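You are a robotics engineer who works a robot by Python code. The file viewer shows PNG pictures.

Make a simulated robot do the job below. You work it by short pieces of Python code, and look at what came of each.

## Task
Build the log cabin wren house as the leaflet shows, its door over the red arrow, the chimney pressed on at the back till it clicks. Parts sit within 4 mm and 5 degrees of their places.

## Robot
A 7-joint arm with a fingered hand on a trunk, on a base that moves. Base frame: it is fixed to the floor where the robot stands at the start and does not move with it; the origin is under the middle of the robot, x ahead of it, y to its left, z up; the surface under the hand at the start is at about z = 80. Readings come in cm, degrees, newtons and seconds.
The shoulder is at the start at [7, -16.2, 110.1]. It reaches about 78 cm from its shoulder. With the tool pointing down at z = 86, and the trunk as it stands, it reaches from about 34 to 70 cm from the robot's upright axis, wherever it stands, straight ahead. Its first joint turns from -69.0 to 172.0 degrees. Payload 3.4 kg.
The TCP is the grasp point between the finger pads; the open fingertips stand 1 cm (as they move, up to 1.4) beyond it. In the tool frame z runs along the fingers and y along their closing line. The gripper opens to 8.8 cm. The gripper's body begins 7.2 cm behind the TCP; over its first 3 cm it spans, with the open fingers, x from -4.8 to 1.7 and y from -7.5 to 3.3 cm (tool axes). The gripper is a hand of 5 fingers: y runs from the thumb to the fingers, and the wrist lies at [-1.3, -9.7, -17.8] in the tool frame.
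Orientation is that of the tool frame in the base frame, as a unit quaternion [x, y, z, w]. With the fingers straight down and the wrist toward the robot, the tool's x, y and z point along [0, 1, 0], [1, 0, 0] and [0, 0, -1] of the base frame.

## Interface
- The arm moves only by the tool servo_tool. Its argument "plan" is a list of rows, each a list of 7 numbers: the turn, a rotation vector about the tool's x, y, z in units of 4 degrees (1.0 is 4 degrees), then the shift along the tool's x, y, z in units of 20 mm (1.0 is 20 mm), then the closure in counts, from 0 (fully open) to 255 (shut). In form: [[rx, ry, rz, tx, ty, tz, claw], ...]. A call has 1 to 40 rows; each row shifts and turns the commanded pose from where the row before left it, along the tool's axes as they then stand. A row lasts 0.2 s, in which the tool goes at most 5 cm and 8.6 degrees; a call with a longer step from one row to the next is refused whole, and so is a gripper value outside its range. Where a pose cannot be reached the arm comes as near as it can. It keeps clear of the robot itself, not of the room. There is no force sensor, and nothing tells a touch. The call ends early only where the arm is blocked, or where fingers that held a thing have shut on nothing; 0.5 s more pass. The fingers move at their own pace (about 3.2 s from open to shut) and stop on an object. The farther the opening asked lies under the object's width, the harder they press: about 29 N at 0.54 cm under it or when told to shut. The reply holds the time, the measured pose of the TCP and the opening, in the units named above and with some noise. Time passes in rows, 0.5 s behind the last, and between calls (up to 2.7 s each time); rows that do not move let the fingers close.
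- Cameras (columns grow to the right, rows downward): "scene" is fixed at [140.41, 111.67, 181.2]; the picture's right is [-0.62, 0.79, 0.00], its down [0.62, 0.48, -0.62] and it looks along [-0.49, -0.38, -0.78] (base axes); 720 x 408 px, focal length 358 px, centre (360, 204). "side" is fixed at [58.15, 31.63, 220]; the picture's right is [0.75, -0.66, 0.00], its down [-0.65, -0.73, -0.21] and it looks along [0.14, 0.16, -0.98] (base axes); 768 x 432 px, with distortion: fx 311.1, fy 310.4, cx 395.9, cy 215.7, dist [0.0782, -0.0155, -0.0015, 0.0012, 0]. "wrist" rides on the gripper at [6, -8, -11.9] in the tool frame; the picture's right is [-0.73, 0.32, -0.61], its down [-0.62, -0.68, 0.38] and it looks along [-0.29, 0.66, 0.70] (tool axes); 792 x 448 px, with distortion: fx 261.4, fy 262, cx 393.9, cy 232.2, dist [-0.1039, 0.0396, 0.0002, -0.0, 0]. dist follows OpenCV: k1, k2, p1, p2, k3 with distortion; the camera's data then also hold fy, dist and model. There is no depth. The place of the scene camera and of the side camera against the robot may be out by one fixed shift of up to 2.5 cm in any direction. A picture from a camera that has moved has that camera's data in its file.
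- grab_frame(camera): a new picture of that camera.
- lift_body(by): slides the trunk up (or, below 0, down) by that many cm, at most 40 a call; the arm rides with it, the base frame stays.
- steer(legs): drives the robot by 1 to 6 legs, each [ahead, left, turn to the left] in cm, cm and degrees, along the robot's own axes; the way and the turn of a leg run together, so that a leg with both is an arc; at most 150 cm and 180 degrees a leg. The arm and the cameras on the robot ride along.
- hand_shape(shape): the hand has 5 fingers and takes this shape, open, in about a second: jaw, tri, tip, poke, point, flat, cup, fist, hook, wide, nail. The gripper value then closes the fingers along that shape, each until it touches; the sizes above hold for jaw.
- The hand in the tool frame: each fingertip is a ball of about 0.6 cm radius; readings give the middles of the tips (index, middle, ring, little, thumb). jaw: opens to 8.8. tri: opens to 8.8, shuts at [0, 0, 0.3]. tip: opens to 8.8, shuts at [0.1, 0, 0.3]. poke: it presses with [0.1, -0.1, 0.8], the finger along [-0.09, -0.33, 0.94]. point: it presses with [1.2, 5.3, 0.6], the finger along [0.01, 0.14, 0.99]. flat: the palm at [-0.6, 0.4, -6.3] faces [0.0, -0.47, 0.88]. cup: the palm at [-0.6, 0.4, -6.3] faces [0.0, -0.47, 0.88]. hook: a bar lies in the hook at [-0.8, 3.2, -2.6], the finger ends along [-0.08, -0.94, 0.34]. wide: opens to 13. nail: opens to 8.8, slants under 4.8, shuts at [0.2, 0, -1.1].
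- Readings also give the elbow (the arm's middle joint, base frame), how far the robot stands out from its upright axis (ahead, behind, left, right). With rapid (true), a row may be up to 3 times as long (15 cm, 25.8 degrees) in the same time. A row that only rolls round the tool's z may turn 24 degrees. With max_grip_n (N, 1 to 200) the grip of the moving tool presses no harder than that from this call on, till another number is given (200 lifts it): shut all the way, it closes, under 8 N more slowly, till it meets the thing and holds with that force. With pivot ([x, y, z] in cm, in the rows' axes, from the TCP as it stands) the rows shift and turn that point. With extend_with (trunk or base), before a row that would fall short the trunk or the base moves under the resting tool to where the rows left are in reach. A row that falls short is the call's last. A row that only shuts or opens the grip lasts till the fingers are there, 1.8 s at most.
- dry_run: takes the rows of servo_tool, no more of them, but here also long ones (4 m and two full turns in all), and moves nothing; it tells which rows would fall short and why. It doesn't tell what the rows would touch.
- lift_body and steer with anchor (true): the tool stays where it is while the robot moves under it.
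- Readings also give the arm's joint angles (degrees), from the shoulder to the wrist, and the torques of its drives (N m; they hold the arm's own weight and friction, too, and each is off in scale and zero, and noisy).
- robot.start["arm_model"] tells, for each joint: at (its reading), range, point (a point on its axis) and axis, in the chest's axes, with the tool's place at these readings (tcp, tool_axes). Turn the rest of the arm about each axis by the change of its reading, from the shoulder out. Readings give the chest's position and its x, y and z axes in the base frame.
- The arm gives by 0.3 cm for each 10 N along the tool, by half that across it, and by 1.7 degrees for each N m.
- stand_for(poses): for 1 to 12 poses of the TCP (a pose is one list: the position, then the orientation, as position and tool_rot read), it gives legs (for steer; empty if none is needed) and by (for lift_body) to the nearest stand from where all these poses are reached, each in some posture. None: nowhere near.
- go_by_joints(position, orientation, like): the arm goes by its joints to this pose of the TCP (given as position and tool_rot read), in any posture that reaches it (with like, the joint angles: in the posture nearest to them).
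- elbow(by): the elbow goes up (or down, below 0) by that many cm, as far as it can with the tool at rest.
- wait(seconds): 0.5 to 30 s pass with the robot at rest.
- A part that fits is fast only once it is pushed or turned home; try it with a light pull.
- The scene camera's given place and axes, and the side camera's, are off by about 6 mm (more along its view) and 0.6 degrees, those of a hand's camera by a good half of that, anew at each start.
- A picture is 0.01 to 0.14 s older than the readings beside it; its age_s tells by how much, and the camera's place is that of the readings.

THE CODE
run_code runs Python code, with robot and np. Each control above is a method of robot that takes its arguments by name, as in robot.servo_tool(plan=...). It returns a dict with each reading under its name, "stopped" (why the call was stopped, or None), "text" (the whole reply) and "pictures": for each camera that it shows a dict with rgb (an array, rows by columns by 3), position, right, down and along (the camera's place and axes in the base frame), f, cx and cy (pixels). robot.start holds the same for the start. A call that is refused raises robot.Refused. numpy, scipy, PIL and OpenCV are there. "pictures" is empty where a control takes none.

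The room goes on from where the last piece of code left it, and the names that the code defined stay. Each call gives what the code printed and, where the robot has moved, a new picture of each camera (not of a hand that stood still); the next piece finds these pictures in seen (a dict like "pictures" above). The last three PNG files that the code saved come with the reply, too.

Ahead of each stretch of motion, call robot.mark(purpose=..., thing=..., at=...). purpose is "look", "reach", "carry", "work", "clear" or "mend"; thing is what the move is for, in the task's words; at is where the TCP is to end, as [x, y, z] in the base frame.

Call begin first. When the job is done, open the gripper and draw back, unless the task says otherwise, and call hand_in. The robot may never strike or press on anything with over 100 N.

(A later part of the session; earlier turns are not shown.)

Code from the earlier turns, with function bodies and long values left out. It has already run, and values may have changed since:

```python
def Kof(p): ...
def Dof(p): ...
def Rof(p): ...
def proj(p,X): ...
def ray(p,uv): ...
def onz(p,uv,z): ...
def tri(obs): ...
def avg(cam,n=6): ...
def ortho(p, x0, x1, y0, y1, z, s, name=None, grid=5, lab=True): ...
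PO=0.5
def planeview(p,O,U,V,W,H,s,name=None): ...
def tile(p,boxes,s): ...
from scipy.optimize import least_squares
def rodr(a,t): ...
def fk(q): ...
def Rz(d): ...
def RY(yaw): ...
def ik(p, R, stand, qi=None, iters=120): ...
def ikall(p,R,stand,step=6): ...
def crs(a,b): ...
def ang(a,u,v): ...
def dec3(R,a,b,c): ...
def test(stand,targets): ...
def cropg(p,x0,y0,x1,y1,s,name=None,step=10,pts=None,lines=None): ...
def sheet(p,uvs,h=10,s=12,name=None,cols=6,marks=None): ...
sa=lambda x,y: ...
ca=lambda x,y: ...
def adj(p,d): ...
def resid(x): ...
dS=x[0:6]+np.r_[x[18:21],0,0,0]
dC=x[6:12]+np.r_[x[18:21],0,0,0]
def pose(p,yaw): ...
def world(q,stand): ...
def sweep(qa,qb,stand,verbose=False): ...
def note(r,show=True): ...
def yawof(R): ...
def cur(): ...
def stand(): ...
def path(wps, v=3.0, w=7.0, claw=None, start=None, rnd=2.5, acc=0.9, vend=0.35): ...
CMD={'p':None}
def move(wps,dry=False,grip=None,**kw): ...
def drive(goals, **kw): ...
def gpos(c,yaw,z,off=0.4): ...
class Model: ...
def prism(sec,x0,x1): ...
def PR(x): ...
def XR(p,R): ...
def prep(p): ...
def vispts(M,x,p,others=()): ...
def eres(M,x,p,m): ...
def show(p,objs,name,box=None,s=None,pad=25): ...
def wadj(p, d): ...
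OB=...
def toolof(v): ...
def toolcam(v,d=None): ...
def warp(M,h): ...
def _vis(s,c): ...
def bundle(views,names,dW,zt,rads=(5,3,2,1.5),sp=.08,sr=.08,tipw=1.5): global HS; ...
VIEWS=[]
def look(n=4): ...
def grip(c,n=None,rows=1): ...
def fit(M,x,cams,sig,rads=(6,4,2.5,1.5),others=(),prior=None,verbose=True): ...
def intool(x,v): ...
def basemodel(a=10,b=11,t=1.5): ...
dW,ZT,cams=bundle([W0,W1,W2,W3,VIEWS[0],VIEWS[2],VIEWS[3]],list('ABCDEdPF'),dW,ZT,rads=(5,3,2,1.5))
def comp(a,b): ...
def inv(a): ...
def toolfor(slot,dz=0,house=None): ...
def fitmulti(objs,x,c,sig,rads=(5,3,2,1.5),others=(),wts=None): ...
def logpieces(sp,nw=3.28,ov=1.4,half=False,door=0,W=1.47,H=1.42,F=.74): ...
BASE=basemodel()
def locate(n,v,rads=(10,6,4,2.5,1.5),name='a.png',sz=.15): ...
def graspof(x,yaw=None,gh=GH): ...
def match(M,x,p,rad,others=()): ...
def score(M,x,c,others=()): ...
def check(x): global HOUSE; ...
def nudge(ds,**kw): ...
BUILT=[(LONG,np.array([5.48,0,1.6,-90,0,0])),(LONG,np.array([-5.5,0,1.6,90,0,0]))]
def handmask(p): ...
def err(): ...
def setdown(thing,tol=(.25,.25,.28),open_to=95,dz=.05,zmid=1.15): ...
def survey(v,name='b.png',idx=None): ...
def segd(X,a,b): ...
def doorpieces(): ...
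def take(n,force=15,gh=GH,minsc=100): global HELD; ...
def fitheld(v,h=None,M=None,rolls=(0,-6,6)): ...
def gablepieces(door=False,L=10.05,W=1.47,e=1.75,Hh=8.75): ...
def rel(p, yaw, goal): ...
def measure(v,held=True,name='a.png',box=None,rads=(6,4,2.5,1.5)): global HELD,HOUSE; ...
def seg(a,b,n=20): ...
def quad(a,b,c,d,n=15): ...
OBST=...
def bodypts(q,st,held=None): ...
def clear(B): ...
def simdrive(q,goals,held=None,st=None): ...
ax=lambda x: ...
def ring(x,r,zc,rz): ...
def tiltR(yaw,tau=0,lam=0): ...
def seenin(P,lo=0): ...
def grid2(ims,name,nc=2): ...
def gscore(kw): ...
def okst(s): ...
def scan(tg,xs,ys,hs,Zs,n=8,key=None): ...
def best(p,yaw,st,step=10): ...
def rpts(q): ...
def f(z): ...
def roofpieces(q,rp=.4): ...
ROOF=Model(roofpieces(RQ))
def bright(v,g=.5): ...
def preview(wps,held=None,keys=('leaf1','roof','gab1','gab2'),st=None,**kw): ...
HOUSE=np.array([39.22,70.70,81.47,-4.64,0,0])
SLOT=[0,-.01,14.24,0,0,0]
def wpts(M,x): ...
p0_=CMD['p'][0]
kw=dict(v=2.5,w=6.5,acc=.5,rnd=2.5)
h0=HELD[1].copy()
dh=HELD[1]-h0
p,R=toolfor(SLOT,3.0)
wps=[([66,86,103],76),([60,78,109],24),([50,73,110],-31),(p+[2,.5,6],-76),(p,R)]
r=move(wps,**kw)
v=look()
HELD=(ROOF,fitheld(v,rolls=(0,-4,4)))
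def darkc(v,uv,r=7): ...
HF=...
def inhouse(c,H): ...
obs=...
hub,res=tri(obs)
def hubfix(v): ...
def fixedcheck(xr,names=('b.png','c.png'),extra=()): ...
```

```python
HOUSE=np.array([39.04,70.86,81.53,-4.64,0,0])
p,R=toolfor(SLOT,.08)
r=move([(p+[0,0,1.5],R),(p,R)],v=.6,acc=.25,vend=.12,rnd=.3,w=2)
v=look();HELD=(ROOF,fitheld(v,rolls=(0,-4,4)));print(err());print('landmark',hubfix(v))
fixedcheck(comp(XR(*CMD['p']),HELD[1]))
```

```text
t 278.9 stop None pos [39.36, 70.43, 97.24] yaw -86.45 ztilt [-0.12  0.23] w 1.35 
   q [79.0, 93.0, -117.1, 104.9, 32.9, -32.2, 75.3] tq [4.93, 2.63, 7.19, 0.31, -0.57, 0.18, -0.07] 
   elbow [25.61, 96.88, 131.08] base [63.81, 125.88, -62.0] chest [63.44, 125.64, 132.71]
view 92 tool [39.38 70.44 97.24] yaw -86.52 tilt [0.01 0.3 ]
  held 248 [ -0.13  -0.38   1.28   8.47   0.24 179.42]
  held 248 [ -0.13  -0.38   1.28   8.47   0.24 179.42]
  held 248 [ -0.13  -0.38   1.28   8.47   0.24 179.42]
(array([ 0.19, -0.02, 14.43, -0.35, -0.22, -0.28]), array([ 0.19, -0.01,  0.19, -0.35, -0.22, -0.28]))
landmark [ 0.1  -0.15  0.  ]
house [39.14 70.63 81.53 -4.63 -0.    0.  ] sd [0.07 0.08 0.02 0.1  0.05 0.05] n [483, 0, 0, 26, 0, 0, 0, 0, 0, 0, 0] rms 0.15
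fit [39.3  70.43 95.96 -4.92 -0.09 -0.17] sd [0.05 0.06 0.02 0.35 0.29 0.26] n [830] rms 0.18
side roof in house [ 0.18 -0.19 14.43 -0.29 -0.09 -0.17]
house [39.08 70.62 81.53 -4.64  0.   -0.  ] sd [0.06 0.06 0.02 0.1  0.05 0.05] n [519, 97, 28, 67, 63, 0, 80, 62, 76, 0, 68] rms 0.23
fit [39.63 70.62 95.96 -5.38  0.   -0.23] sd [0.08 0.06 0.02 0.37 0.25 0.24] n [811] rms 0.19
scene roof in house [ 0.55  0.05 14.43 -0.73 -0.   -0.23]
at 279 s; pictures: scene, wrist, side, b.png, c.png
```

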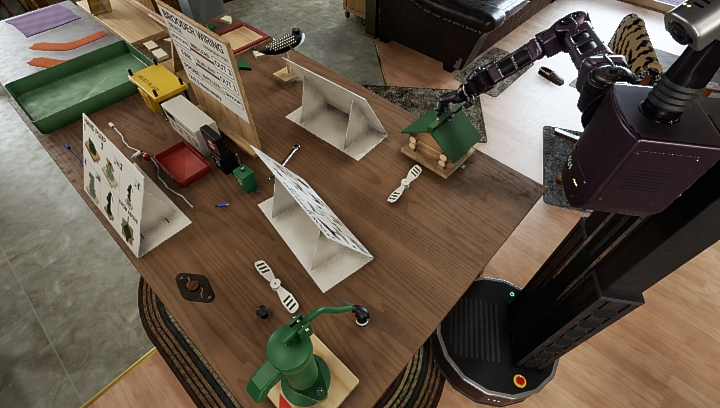

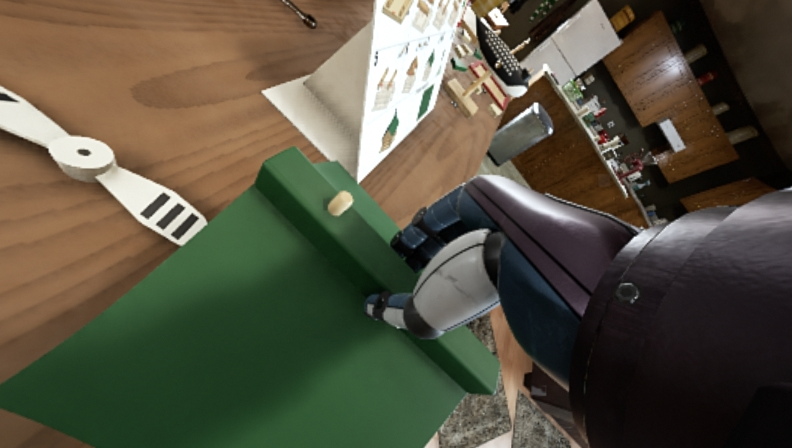

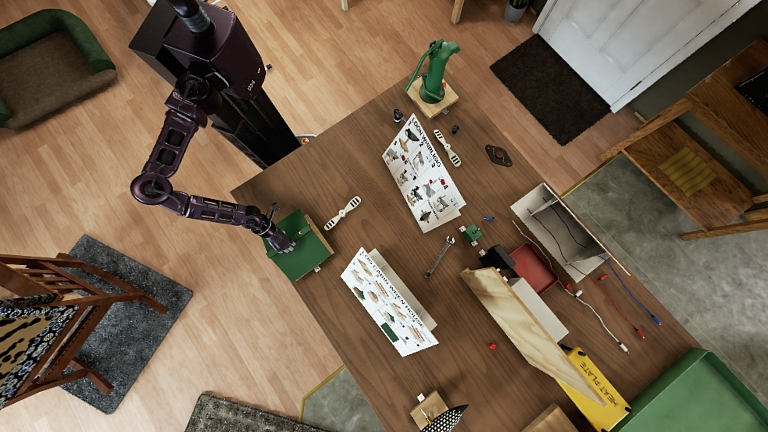

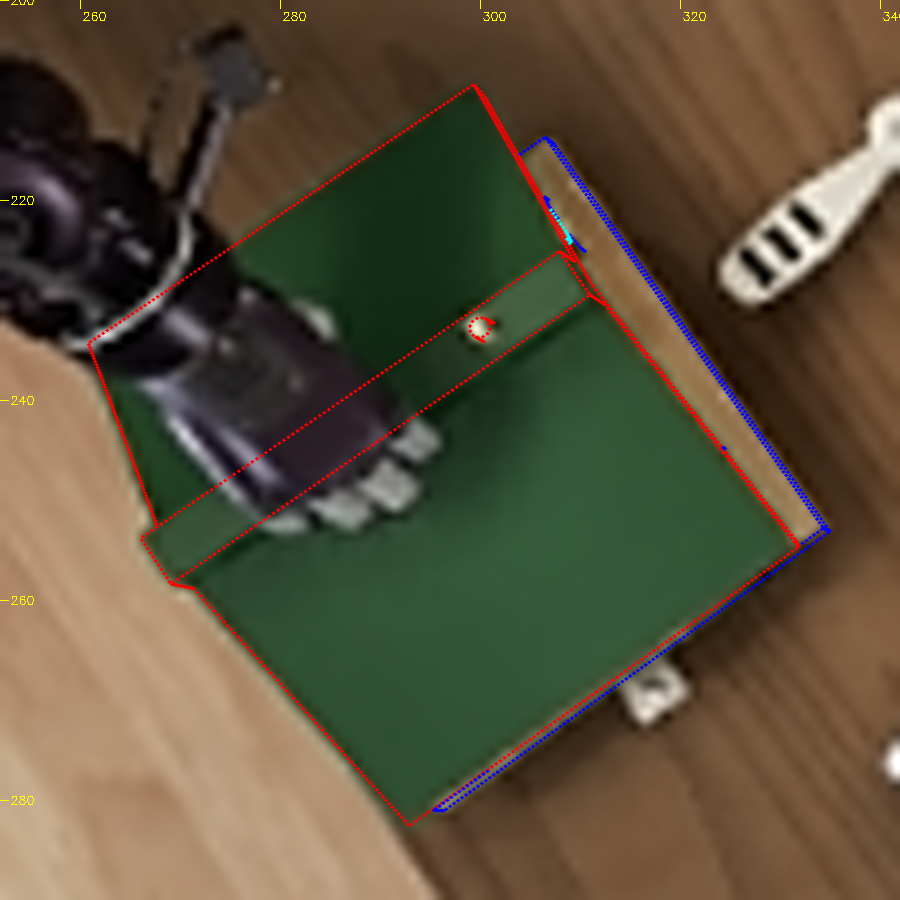

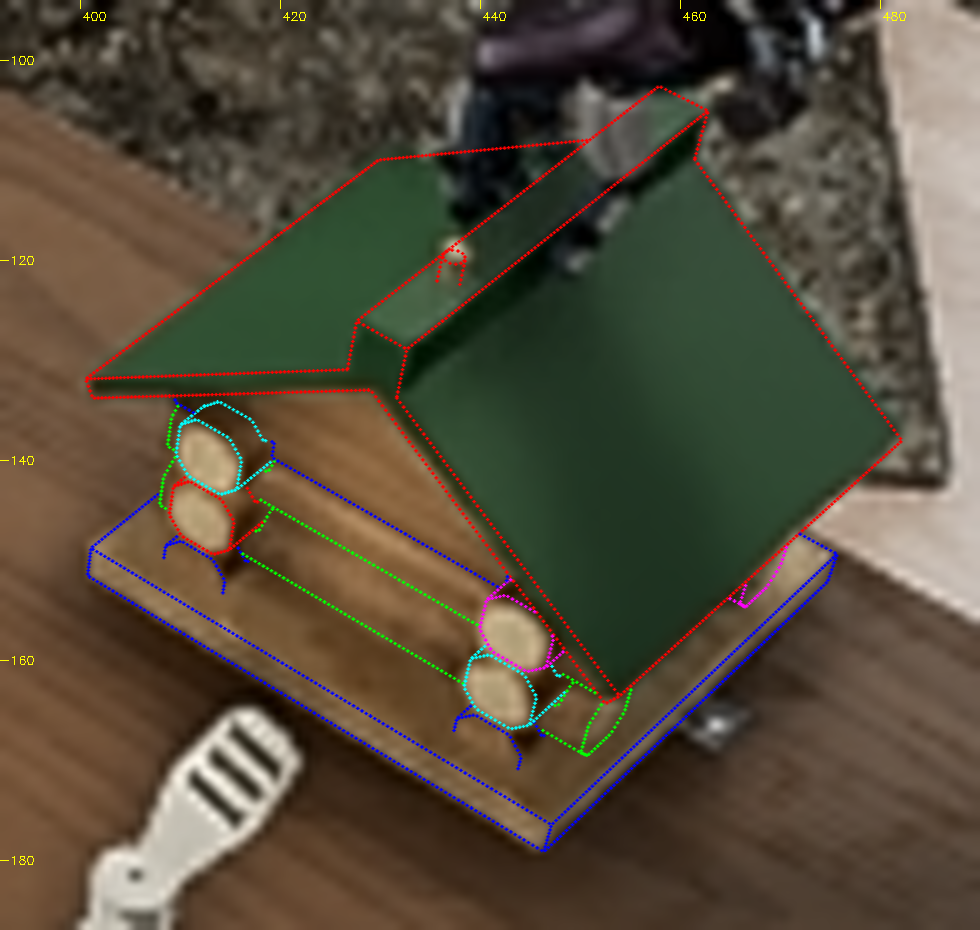

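```python
robot.mark(purpose='clear',thing='roof',at=(CMD['p'][0]+[0,0,6]).tolist())
grip(108)
v=look();h=fitheld(v,rolls=(0,));xr=comp(XR(*toolof(v)),h);print('moved in tool',h-HELD[1],'in house',comp(inv(HOUSE),xr),'landmark',hubfix(v))
CH=np.array([128.2,66.2,80.1])
seenin(np.array([CH,CH+[0,0,4]]))
ims=[]
for i in (51,52,53,55,77,42):
    c=wadj(VIEWS[i],dW);uv=proj(c,CH+[0,0,2])[0];w=int(max(18,900/np.linalg.norm(CH-c['position'])));ims.append(cropg(bright(c,.6),uv[0]-w,uv[1]-w,uv[0]+w,uv[1]+w,int(260/w),None,10))
grid2(ims,'f.png',3)
```

```text
t 280.1 stop None pos [39.32, 70.43, 97.26] yaw -86.45 ztilt [-0.12  0.23] w 4.92 
   q [79.0, 93.0, -117.1, 104.8, 33.0, -32.2, 75.2] tq [5.09, 2.15, 6.7, 0.56, -0.45, 0.09, -0.08] 
   elbow [25.61, 96.88, 131.08] base [63.81, 125.88, -62.0] chest [63.44, 125.68, 132.71]
   tips [[0.51, 3.19, 0.34], [-0.97, 3.11, 0.31], [-2.3, 3.11, -0.01], [-3.58, 3.32, -0.99], [-0.05, -3.21, 0.26]]
view 93 tool [39.34 70.46 97.25] yaw -86.54 tilt [-0.02  0.3 ]
  held 242 [ -0.07  -0.43   1.35   7.74   0.12 179.39]
  held 237 [ -0.11  -0.4    1.34   7.86   0.29 179.66]
  held 236 [ -0.11  -0.4    1.34   7.86   0.31 179.67]
moved in tool [ 0.06 -0.05  0.08 -0.73 -0.13 -0.03] in house [ 0.2   0.05 14.37  0.36 -0.07 -0.32] landmark [ 0.11 -0.16  0.  ]
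0 [63.7 -4.6 93.8] d 97 [587. 195.] 0
1 [63.7 -4.6 93.8] d 97 [587. 195.] 0
3 [ 31.2  75.3 125. ] d 106 [425. 115.] 0
4 [36.9 76.9 98.1] d 93 [476.  61.] 0
5 [36.7 76.9 95.3] d 93 [484.  53.] 0
6 [36.8 77.  95.1] d 93 [485.  52.] 0
7 [ 36.9 106.9  99.3] d 101 [521. 114.] 0
8 [ 37.  106.8  93.6] d 100 [542. 113.] 0
9 [ 37.  106.8  93.6] d 100 [543. 113.] 0
10 [26.1 77.9 97.8] d 104 [483.  57.] 0
11 [25.8 77.9 95.2] d 104 [489.  55.] 0
12 [25.8 77.9 95. ] d 104 [491.  53.] 0
13 [25.6 78.  95. ] d 104 [491.  53.] 0
27 [ 31.   69.1 116.6] d 103 [443. 101.] 0
37 [ 26.9  73.1 124.8] d 110 [430. 114.] 0
38 [ 25.4  74.8 100.2] d 105 [476.  61.] 0
39 [25.7 74.8 99.7] d 104 [473.  49.] 0
40 [25.8 74.6 98.7] d 104 [478.  46.] 0
41 [25.8 74.6 98.7] d 104 [477.  46.] 0
42 [ 92.6 104.8 111.9] d 60 [292.  45.] 0
46 [ 45.   81.  109.3] d 89 [439.  81.] 0
47 [ 36.9  76.6 100.1] d 94 [485.  73.] 0
48 [36.6 76.4 98.4] d 94 [487.  73.] 0
49 [36.6 76.4 98.4] d 94 [487.  73.] 0
51 [149.8  50.1 111.9] d 40 [395. 273.] 0
55 [148.8  51.5 112.2] d 39 [386. 273.] 0
70 [ 70.2  72.8 107.5] d 64 [431. 118.] 0
71 [73.  72.9 96.6] d 57 [465.  84.] 0
72 [73.  72.9 96.6] d 58 [464.  84.] 0
73 [ 25.6  77.4 111. ] d 107 [464.  97.] 0
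74 [ 25.7  77.2 106. ] d 106 [480.  85.] 0
75 [ 26.   77.  104.5] d 105 [485.  80.] 0
76 [ 26.   77.  104.5] d 105 [485.  80.] 0
77 [106.  112.5 111.1] d 59 [300.  46.] 0
81 [ 36.5  76.  112.7] d 97 [458. 112.] 0
82 [ 36.6  76.5 105.8] d 95 [469.  93.] 0
83 [ 36.6  76.5 105.8] d 95 [469.  93.] 0
84 [ 36.4  75.6 105.3] d 95 [475.  98.] 0
85 [ 36.3  76.1 104.2] d 95 [477.  94.] 0
86 [ 36.3  76.1 104.3] d 95 [477.  93.] 0
at 280 s; pictures: scene, wrist, side, f.png
```

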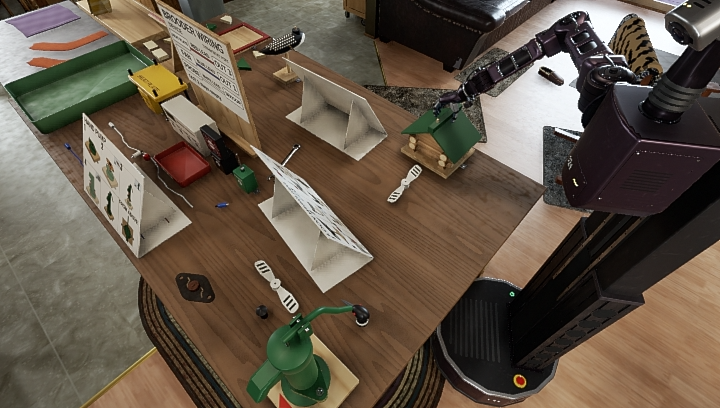

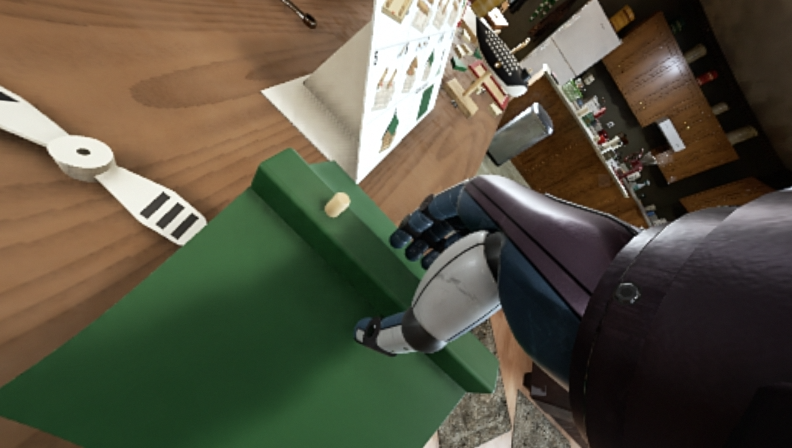

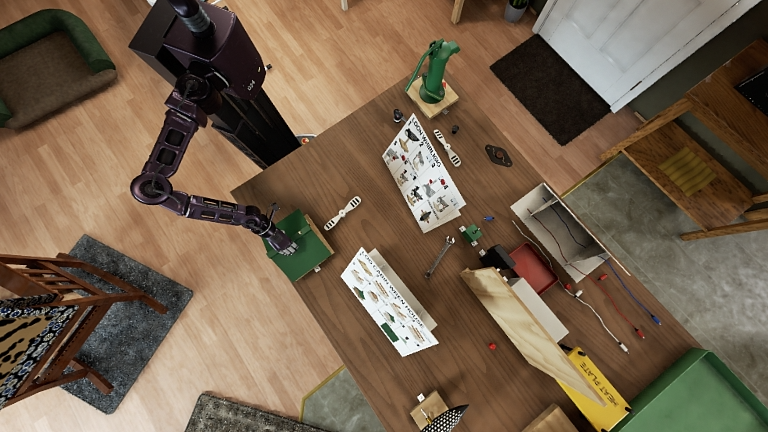

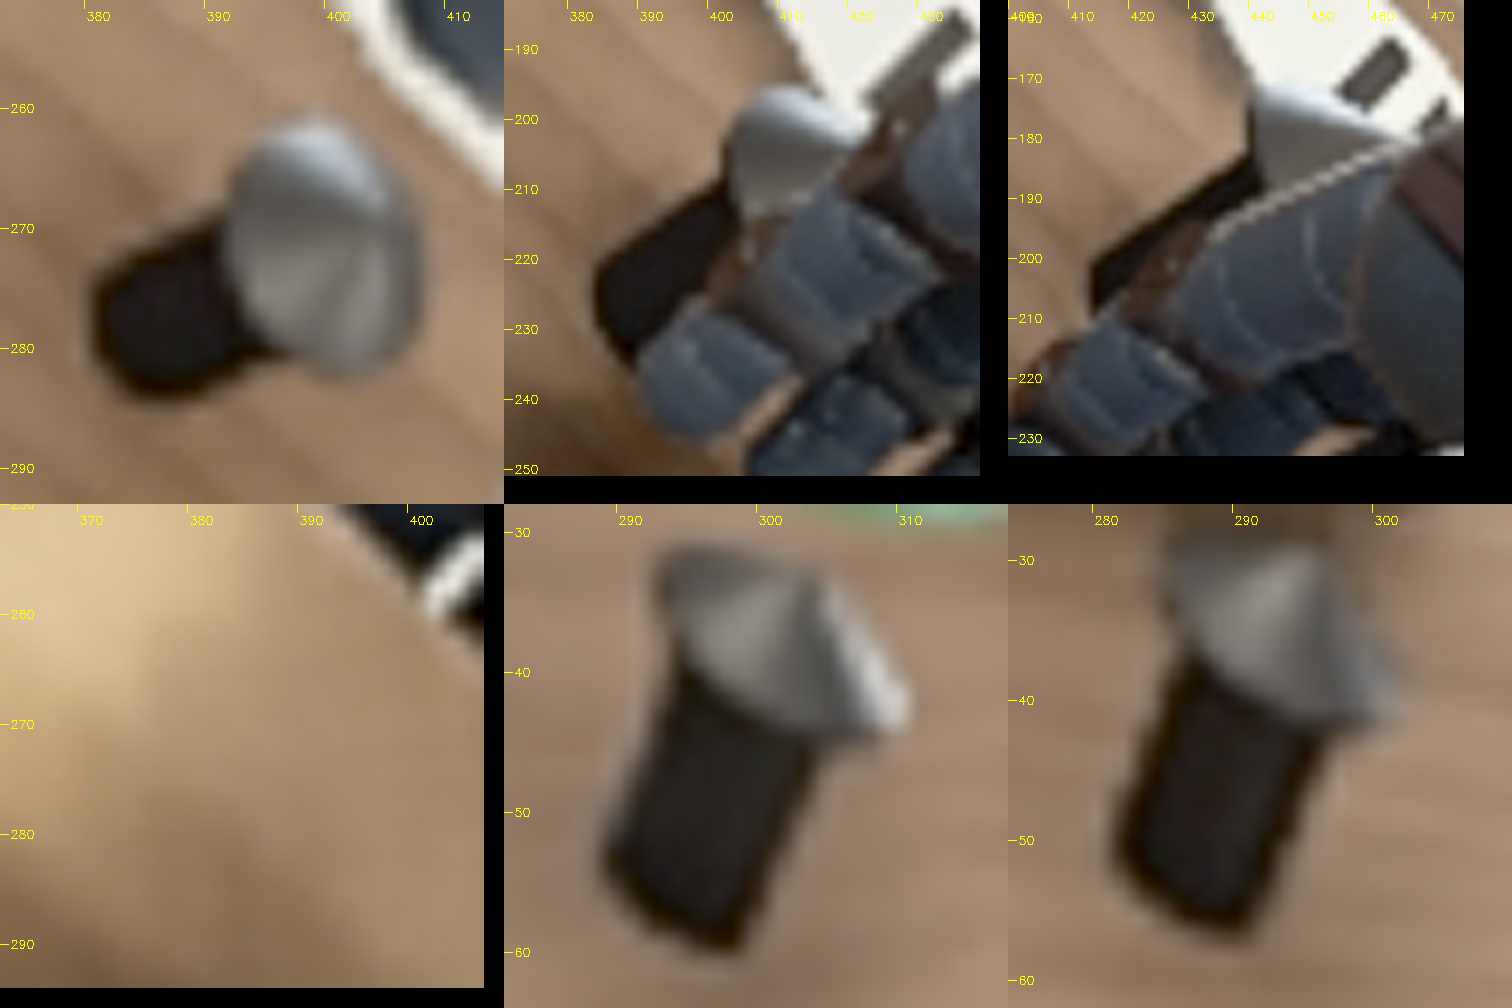

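```python
ROOFX=np.array([.1,0,14.25,0.1,0,0])
def chimpieces(r=1.0,h=4.0,rc=1.55,hc=1.0,n=24,lip=.05):
    a=np.arange(n)*2*np.pi/n;C=lambda r,z:np.c_[r*np.cos(a),r*np.sin(a),np.full(n,z)]
    return [np.vstack([C(r,0),C(r,h+.02)]),np.vstack([C(rc,h),C(rc,h+lip),C(.05,h+hc)])]
def silfit(q,X,cams,rads=(3,2,1.5),sig=(.3,.6,.3,.4)):
    # shape q=(r,h,rc,hc) and one place for each camera
    q=np.array(q,float);q0=q.copy();Xs=np.tile(X,(len(cams),1)).astype(float)
    for rad in rads:
        M=Model(chimpieces(*q),ds=.08);ms=[match(M,np.r_[x,0,0,0],c,rad) for x,c in zip(Xs,cams)];qq=q.copy()
        def warp_(P,q):
            P=P.copy();cap=(P[:,2]>qq[1]+.03)|(np.hypot(P[:,0],P[:,1])>qq[0]+.05)
            P[cap,:2]*=q[2]/qq[2];P[~cap,:2]*=q[0]/qq[0];P[:,2]=np.where(P[:,2]>qq[1],q[1]+(P[:,2]-qq[1])*q[3]/qq[3],P[:,2]*q[1]/qq[1]);return P
        def f(z):
            Y=z[4:].reshape(-1,3);e=np.concatenate([((proj(c,warp_(M.P[m[0]],z[:4])+y)-m[1])*m[2]).sum(1)*m[3] for c,m,y in zip(cams,ms,Y)])
            return np.r_[e,(z[:4]-q0)/sig,((Y-Y.mean(0))/.15).ravel(),(Y[:,2].mean()-80.12)/.05]
        s=least_squares(f,np.r_[q,Xs.ravel()],loss='soft_l1',f_scale=rad/3);q=s.x[:4];Xs=s.x[4:].reshape(-1,3)
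    print(q,Xs);return q,Xs
cams=[prep(wadj(VIEWS[i],dW)) for i in (51,77,42,52)]
CQ,Xs=silfit([1.0,4.0,1.55,1.0],CH,cams,rads=(4,3,2,1.5,1.5))
CHIM=Model(chimpieces(*CQ),ds=.1)
grid2([show(c,[(CHIM,np.r_[x,0,0,0])],None,pad=8,s=12) for c,x in zip(cams,Xs)],'g.png')
```

```text
[1.09 3.74 1.61 0.94] [[128.56  66.24  79.88]
 [128.44  66.37  79.95]
 [128.52  66.37  80.12]
 [128.46  66.25  79.96]]
at 280 s; pictures: g.png
```

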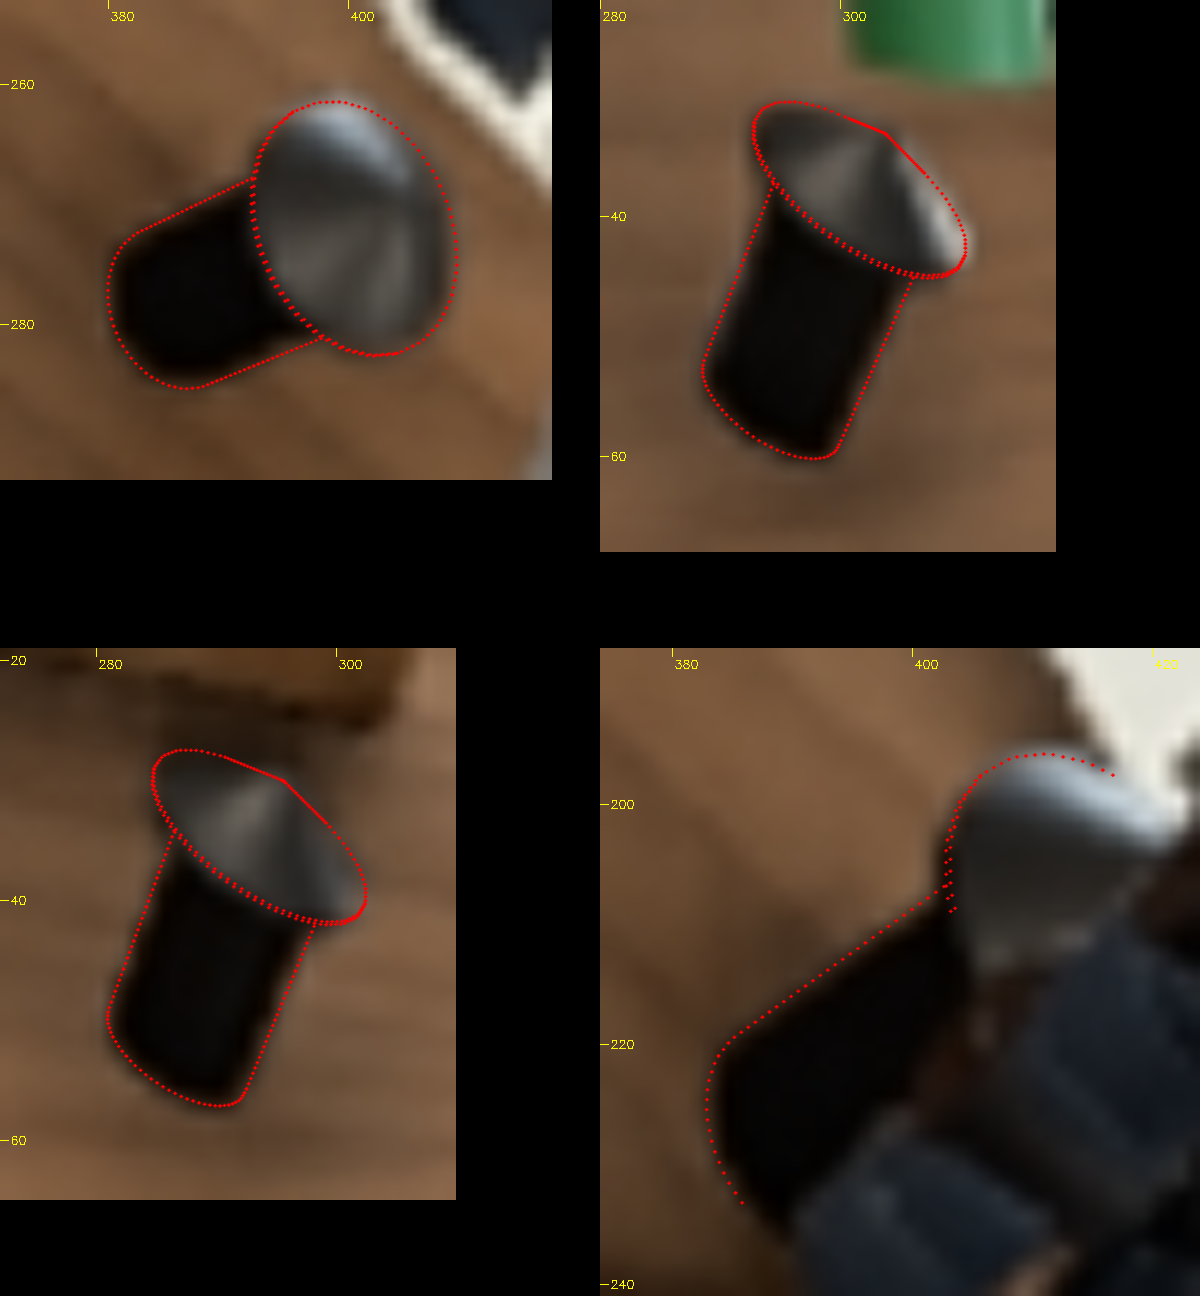

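```python
CH=np.array([128.5,66.3,80.05]);OB['K']=[CHIM,np.r_[CH,0,0,0]]
Sn=adj(avg('side'),dS);Cn=adj(avg('scene'),dC)
P_=np.vstack([OBST['pump'][0][::2],OBST['leaf2'][0][::3]])
cropg(Sn,365,25,495,190,8,'h.png',10,pts=proj(Sn,P_))
cropg(Cn,230,215,400,408,6,'i.png',10,pts=proj(Cn,P_))
pk=CH+[0,0,2.1];o=[]
for Z in (133,139,145):
  for X,Y in [(95,116),(100,116),(105,115),(110,116),(113,121)]:
    for H in (-20,-40,-60):
      st=(X,Y,H,Z)
      for yw in range(-120,61,30):
        ss=[a for a in ikall(pk,RY(yw),st,10) if a[2][1]<110 and a[2][5]<-8 and a[1] in (90,110)]
        if len(ss)<2: continue
        m=min(a[0] for a in ss)
        if m<12: continue
        cs=[clear(bodypts(a[2],st)) for a in ss];c1=min(c['leaf2'] for c in cs);c2=min(c['pump'] for c in cs)
        o.append((round(min(c1,c2),1),round(c1,1),round(c2,1),round(m),st,yw,ss[0][2].round()))
o.sort(key=lambda a:-a[0])
for a in o[:30]: print(a)
```

```text
(np.float64(3.5), np.float64(3.5), np.float64(9.9), 23, (110, 116, -20, 139), 30, array([  10.,   47.,  -31.,   41.,  118.,  -51., -108.]))
(np.float64(3.2), np.float64(3.2), np.float64(3.7), 19, (105, 115, -40, 139), -90, array([ 42.,  26., -91.,  58.,  17., -62., 118.]))
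(np.float64(3.2), np.float64(3.2), np.float64(4.2), 35, (105, 115, -40, 145), -60, array([ 34.,  21., -84.,  37.,   0., -28., 101.]))
(np.float64(3.1), np.float64(3.7), np.float64(3.1), 24, (95, 116, -20, 139), -90, array([ 39.,  31., -77.,  45.,  22., -57., 115.]))
(np.float64(3.1), np.float64(3.1), np.float64(3.8), 19, (100, 116, -20, 139), -90, array([ 30.,  40., -70.,  61.,  16., -62., 118.]))
(np.float64(3.1), np.float64(3.1), np.float64(4.2), 37, (100, 116, -20, 145), -60, array([ 24.,  33., -63.,  39.,  -1., -28., 100.]))
(np.float64(3.1), np.float64(6.2), np.float64(3.1), 29, (105, 115, -20, 145), -90, array([ 21.,  34., -64.,  49.,   7., -52., 122.]))
(np.float64(3.1), np.float64(4.6), np.float64(3.1), 46, (113, 121, -20, 145), -60, array([  1.,  40., -30.,  48.,  -7., -18.,  85.]))
(np.float64(3.0), np.float64(3.0), np.float64(4.3), 16, (105, 115, -20, 139), -90, array([ 19.,  45., -61.,  73.,  10., -65., 120.]))
(np.float64(3.0), np.float64(3.0), np.float64(12.0), 19, (105, 115, -20, 139), 30, array([  19.,   45.,  -43.,   37.,  122.,  -48., -106.]))
(np.float64(3.0), np.float64(3.0), np.float64(3.8), 19, (110, 116, -40, 139), -90, array([ 36.,  35., -84.,  68.,  11., -62., 118.]))
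(np.float64(3.0), np.float64(3.0), np.float64(4.2), 45, (110, 116, -40, 145), -60, array([ 28.,  29., -76.,  47.,  -5., -29.,  99.]))
(np.float64(2.9), np.float64(6.2), np.float64(2.9), 30, (110, 116, -20, 145), -90, array([ 11.,  39., -52.,  57.,   0., -51., 120.]))
(np.float64(2.8), np.float64(2.8), np.float64(3.9), 18, (110, 116, -20, 139), -90, array([  5.,  48., -47.,  78.,   4., -63., 117.]))
(np.float64(2.8), np.float64(2.8), np.float64(4.2), 49, (110, 116, -20, 145), -60, array([  1.,  40., -38.,  59., -12., -30.,  97.]))
(np.float64(2.8), np.float64(4.9), np.float64(2.8), 32, (113, 121, -40, 145), -60, array([ 28.,  29., -68.,  34.,  -1., -16.,  88.]))
(np.float64(2.7), np.float64(2.7), np.float64(10.6), 13, (105, 115, -20, 133), 60, array([  28.,   50.,  -49.,   42.,  114.,  -68., -117.]))
(np.float64(2.5), np.float64(4.3), np.float64(2.5), 27, (100, 116, -40, 139), -90, array([ 46.,  14., -93.,  38.,  24., -54., 113.]))
(np.float64(2.5), np.float64(4.2), np.float64(2.5), 25, (110, 116, -60, 139), -90, array([  47.,   10., -102.,   48.,   19.,  -54.,  112.]))
(np.float64(2.5), np.float64(2.5), np.float64(4.2), 47, (105, 115, -20, 145), -60, array([ 12.,  38., -52.,  54.,  -8., -33., 101.]))
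(np.float64(2.4), np.float64(2.4), np.float64(3.8), 35, (113, 121, -60, 139), -60, array([ 45.,  20., -91.,  45.,  17., -26.,  75.]))
(np.float64(2.3), np.float64(4.3), np.float64(2.3), 27, (113, 121, -40, 139), -90, array([ 33.,  38., -75.,  62.,  11., -54., 109.]))
(np.float64(2.2), np.float64(2.2), np.float64(7.4), 20, (113, 121, -40, 133), 30, array([  42.,   40.,  -65.,   32.,  122.,  -59., -107.]))
(np.float64(2.2), np.float64(2.2), np.float64(2.3), 22, (113, 121, -60, 133), -90, array([ 53.,  22., -96.,  63.,  21., -59., 104.]))
(np.float64(2.2), np.float64(4.2), np.float64(2.2), 27, (113, 121, -20, 139), -90, array([ -1.,  48., -34.,  72.,   5., -54., 107.]))
(np.float64(2.1), np.float64(6.8), np.float64(2.1), 33, (110, 116, -40, 145), -90, array([ 34.,  22., -85.,  41.,   9., -48., 119.]))
(np.float64(2.0), np.float64(2.0), np.float64(8.3), 15, (110, 116, -60, 133), 30, array([  54.,   10.,  -88.,   18.,  128.,  -58., -107.]))
(np.float64(1.8), np.float64(1.8), np.float64(6.7), 22, (113, 121, -20, 133), 30, array([   5.,   56.,  -21.,   46.,  116.,  -59., -105.]))
(np.float64(1.7), np.float64(10.5), np.float64(1.7), 18, (110, 116, -20, 145), -120, array([ 22.,  34., -63.,  44.,  20., -63., 136.]))
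(np.float64(1.5), np.float64(3.4), np.float64(1.5), 14, (100, 116, -60, 133), -90, array([  55.,   -7., -105.,   31.,   33.,  -55.,  102.]))
at 280 s; pictures: h.png, i.png
```

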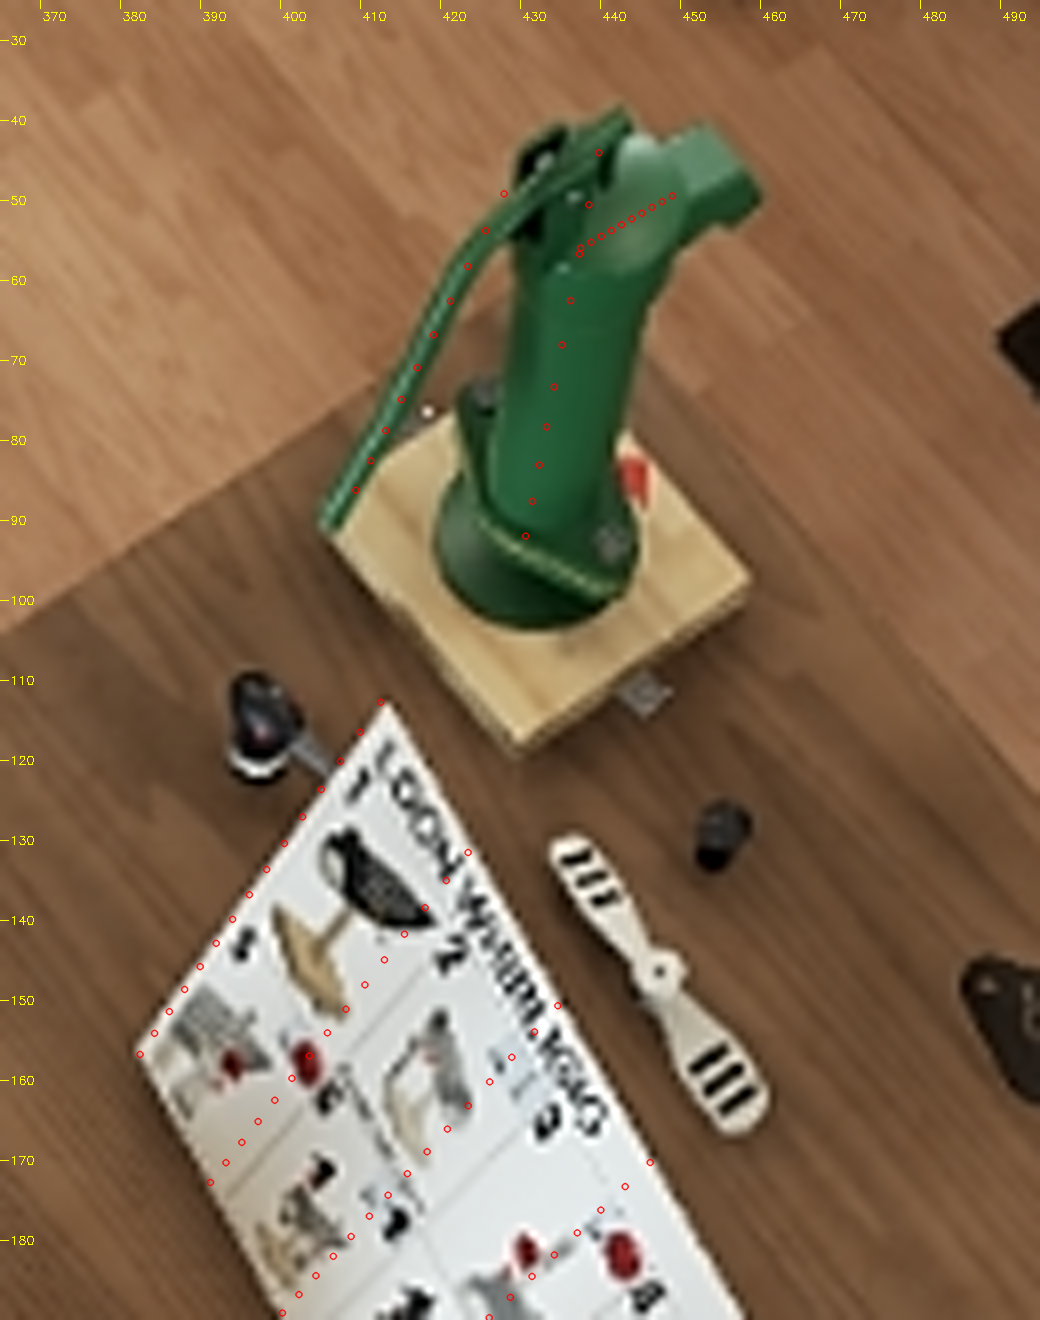

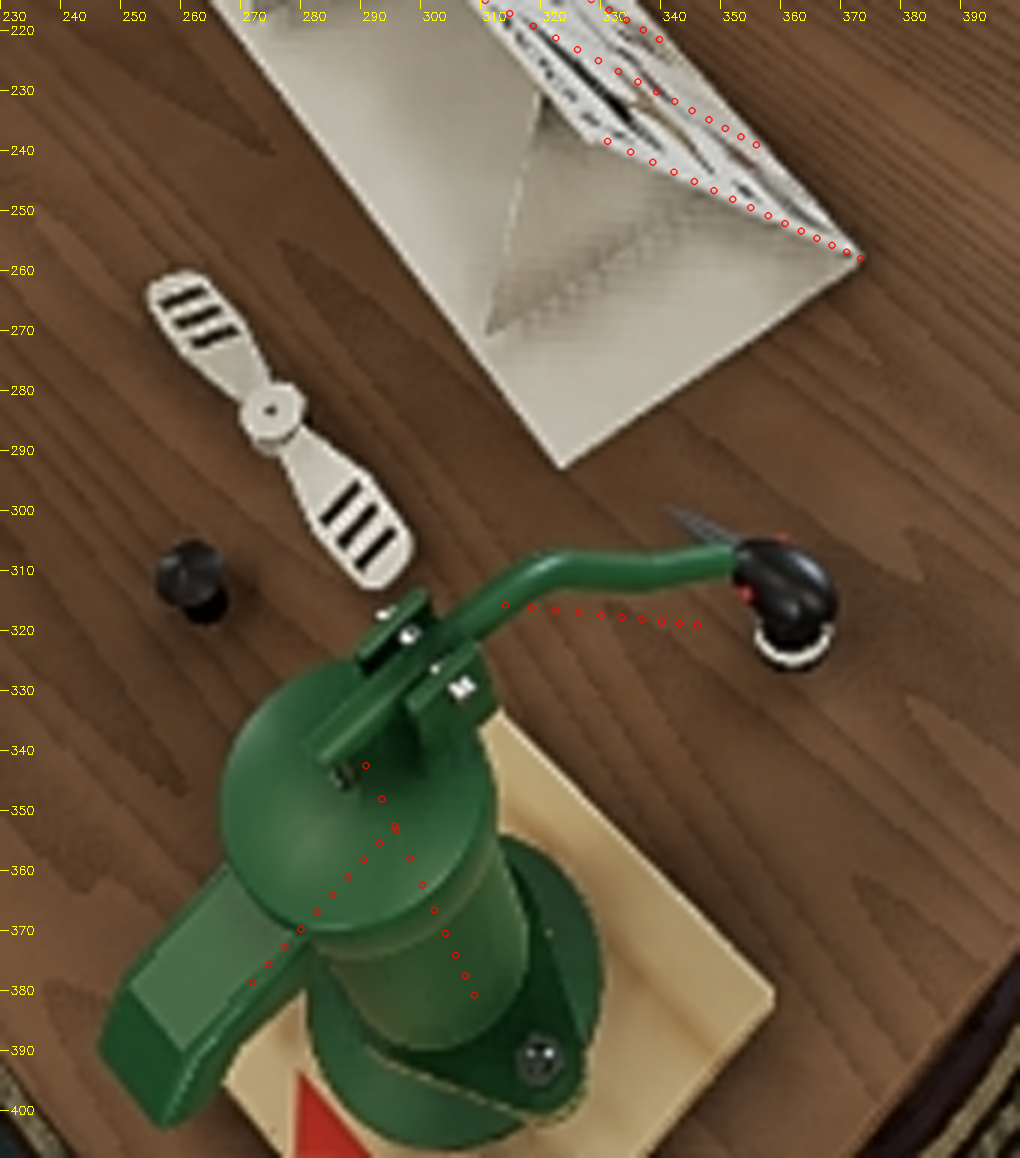

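```python
T_=[tri([(Sn,a),(Cn,b)]) for a,b in (((406,91),(353,307.5)),((423,55),(323,309)),((443,39.5),(284,341)),((443,50),(288,346)),((436.5,50),(294,317.5)),((433,45),(307,329.5)))]
for t in T_: print(t)
T_=[t[0] for t in T_]
OBST['pump']=(np.vstack([seg([133,88.5,82],[133,88.3,110]),seg([133,88,106],[140,86,104])]),5.0)
OBST['handle']=(np.vstack([seg(T_[0],T_[1]),seg(T_[1],T_[2]),seg(T_[4],T_[5],4),seg(T_[4],T_[4]-[0,0,6],5)]),1.3)
OBST['head']=(seg([111,88,82],[111,88,88],5),2.5)
OBST['roof']=(wpts(ROOF,comp(HOUSE,ROOFX))[::6],.3)
o=[]
for Z in (140,144):
  for X,Y in [(100,117),(104,116),(108,116),(111,119)]:
    for H in (-20,-30,-40,-50):
      st=(X,Y,H,Z)
      for yw in (-90,-80,-70):
        ss=[a for dz in (0,10,28) for a in ikall(pk+[0,0,dz],RY(yw),st,10) if a[2][1]<110 and a[2][5]<-8 and a[1] in (90,110)]
        if len(ss)<6: continue
        m=min(a[0] for a in ss[:2]);m2=max(a[0] for a in ss[4:])
        cs=[clear(bodypts(a[2],st)) for a in ss];c=[round(float(min(c[k] for c in cs)),1) for k in ('leaf2','pump','handle')]
        o.append((min(c),c,round(m),round(m2),st,yw,ss[0][2].round(),ss[-1][2].round()))
o.sort(key=lambda a:-a[0])
for a in o[:20]: print(a)
```

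```text
(array([116.5 ,  89.31,  98.19]), array([0.24, 0.24]))
(array([124.67,  89.05, 112.86]), array([0.04, 0.04]))
(array([133.82,  88.03, 114.37]), array([0.03, 0.03]))
(array([133.7 ,  87.36, 109.68]), array([0.34, 0.34]))
(array([129.4 ,  86.43, 114.01]), array([0.27, 0.27]))
(array([129.77,  89.42, 113.57]), array([0.19, 0.19]))
(3.7, [5.1, 3.7, 5.3], 39, 9, (111, 119, -20, 144), -80, array([  5.,  41., -42.,  57.,  -3., -42., 107.]), array([-24.,  87., -10., 121.,  29., -72., 112.]))
(3.5, [3.8, 3.5, 6.3], 39, 12, (100, 117, -20, 144), -70, array([ 26.,  33., -65.,  41.,   4., -36., 105.]), array([  81.,   72., -113.,  111.,   35.,  -69.,  110.]))
(3.5, [4.8, 3.5, 5.4], 24, 12, (100, 117, -30, 144), -70, array([ 36.,  20., -79.,  26.,  10., -30., 102.]), array([  85.,   57., -116.,  105.,   38.,  -69.,  110.]))
(3.5, [4.1, 3.5, 6.1], 32, 11, (104, 116, -40, 144), -70, array([ 37.,  18., -87.,  34.,   7., -34., 104.]), array([  86.,   48., -118.,  108.,   37.,  -70.,  111.]))
(3.5, [3.5, 3.5, 6.3], 43, 11, (108, 116, -40, 144), -70, array([ 33.,  27., -82.,  47.,   1., -38., 106.]), array([  85.,   56., -119.,  114.,   33.,  -70.,  111.]))
(3.5, [4.4, 3.5, 5.8], 32, 13, (108, 116, -50, 144), -70, array([ 39.,  14., -93.,  34.,   7., -32., 103.]), array([  86.,   41., -119.,  108.,   36.,  -68.,  109.]))
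(3.5, [4.0, 3.5, 6.0], 46, 9, (111, 119, -20, 144), -70, array([  2.,  41., -37.,  57.,  -6., -34.,  99.]), array([-59.,  85.,  25., 121.,  26., -64., 102.]))
(3.5, [4.0, 3.5, 6.1], 46, 16, (111, 119, -30, 144), -70, array([ 18.,  38., -58.,  53.,  -3., -34., 101.]), array([  77.,   78., -111.,  118.,   29.,  -65.,  104.]))
(3.5, [4.3, 3.5, 5.8], 43, 16, (111, 119, -40, 144), -70, array([ 30.,  30., -75.,  45.,   1., -33., 100.]), array([  84.,   63., -117.,  113.,   32.,  -65.,  105.]))
(3.5, [7.0, 3.7, 3.5], 26, 11, (111, 119, -50, 144), -80, array([ 39.,  13., -89.,  28.,  10., -33., 104.]), array([  86.,   45., -118.,  106.,   38.,  -70.,  112.]))
(3.5, [5.5, 3.5, 4.7], 30, 17, (111, 119, -50, 144), -70, array([ 38.,  17., -87.,  32.,   6., -27.,  97.]), array([  86.,   48., -118.,  107.,   35.,  -64.,  103.]))
(3.4, [3.4, 3.5, 6.3], 42, 10, (104, 116, -30, 144), -70, array([ 29.,  31., -74.,  47.,   2., -39., 107.]), array([  84.,   63., -117.,  114.,   33.,  -71.,  112.]))
(3.2, [3.2, 3.5, 6.3], 40, 10, (104, 116, -20, 144), -70, array([ 17.,  38., -57.,  54.,  -2., -41., 107.]), array([  76.,   79., -110.,  119.,   30.,  -71.,  111.]))
(3.1, [3.1, 3.5, 6.3], 40, 10, (108, 116, -20, 144), -70, array([  7.,  41., -47.,  61.,  -6., -41., 105.]), array([ 43.,  86., -78., 124.,  26., -71., 109.]))
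(3.1, [3.1, 3.5, 6.3], 40, 10, (108, 116, -30, 144), -70, array([ 22.,  36., -67.,  55.,  -3., -41., 106.]), array([  82.,   71., -116.,  120.,   29.,  -71.,  111.]))
(2.3, [2.3, 3.5, 6.3], 37, 12, (100, 117, -40, 140), -70, array([ 44.,  19., -89.,  40.,  16., -40.,  99.]), array([  92.,   43., -118.,  102.,   46.,  -69.,  106.]))
(2.3, [2.3, 3.5, 6.3], 38, 15, (111, 119, -50, 140), -70, array([ 40.,  27., -87.,  54.,   8., -40.,  96.]), array([  93.,   49., -119.,  111.,   41.,  -66.,  101.]))
(2.1, [2.1, 3.5, 6.3], 31, 12, (104, 116, -50, 140), -70, array([ 45.,  15., -96.,  44.,  14., -41.,  99.]), array([  92.,   35., -118.,  105.,   45.,  -69.,  106.]))
(1.8, [1.8, 3.5, 6.3], 39, 15, (111, 119, -20, 140), -70, array([ -4.,  47., -32.,  72.,  -1., -42.,  95.]), array([  70.,   96., -100.,  125.,   33.,  -66.,  100.]))
(1.8, [1.8, 3.5, 6.3], 39, 14, (111, 119, -40, 140), -70, array([ 30.,  38., -74.,  63.,   4., -42.,  97.]), array([  95.,   64., -123.,  117.,   38.,  -67.,  103.]))
at 280 s; pictures: none, as the robot has not moved
```

```python
print(onz(Cn,[(139,290),(150,340),(168,375),(203,405),(446,340),(440,375),(415,405)],0).round())
SK=(108,119,-40);st=stand();Z=144;st2=(st[0],st[1],st[2],Z)
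ph,yh=rel([128,66,110.5],-66,SK);print(ph,yh)
for sw in (90,110):
    q=[a for a in ikall(ph,RY(yh),st2,10) if a[1]==sw and a[2][1]<110 and a[2][5]<0][0];print(q[0],q[2]);simdrive(q[2],[SK],None,st2)
cropg(VIEWS[78],20,150,380,448,4,'j.png',20)
```

```text
[[150. -33.   0.]
 [161.  -5.   0.]
 [165.  16.   0.]
 [162.  39.   0.]
 [ 71. 110.   0.]
 [ 86. 116.   0.]
 [104. 113.   0.]]
[ 62.14  69.05 110.5 ] -87.98447313113545
9.55215118515585 [ 54.96  61.41 -77.47 109.67  30.43 -71.45  84.92]
{'pump': 10.4, 'leaf2': 3.1, 'leaf1': 14.8, 'roof': 18.1, 'house': 24.5, 'gab2': 21.5, 'handle': 9.7, 'leg': 4.7} extent [ 66. 119.] [108. 125.]
18.894897353823012 [  85.41   59.4  -117.33  109.67   33.87  -62.11  100.97]
{'pump': 10.4, 'leaf2': 3.1, 'leaf1': 14.8, 'roof': 18.1, 'house': 24.5, 'gab2': 21.5, 'handle': 9.7, 'leg': 4.7} extent [ 66. 119.] [108. 125.]
at 280 s; pictures: j.png
```

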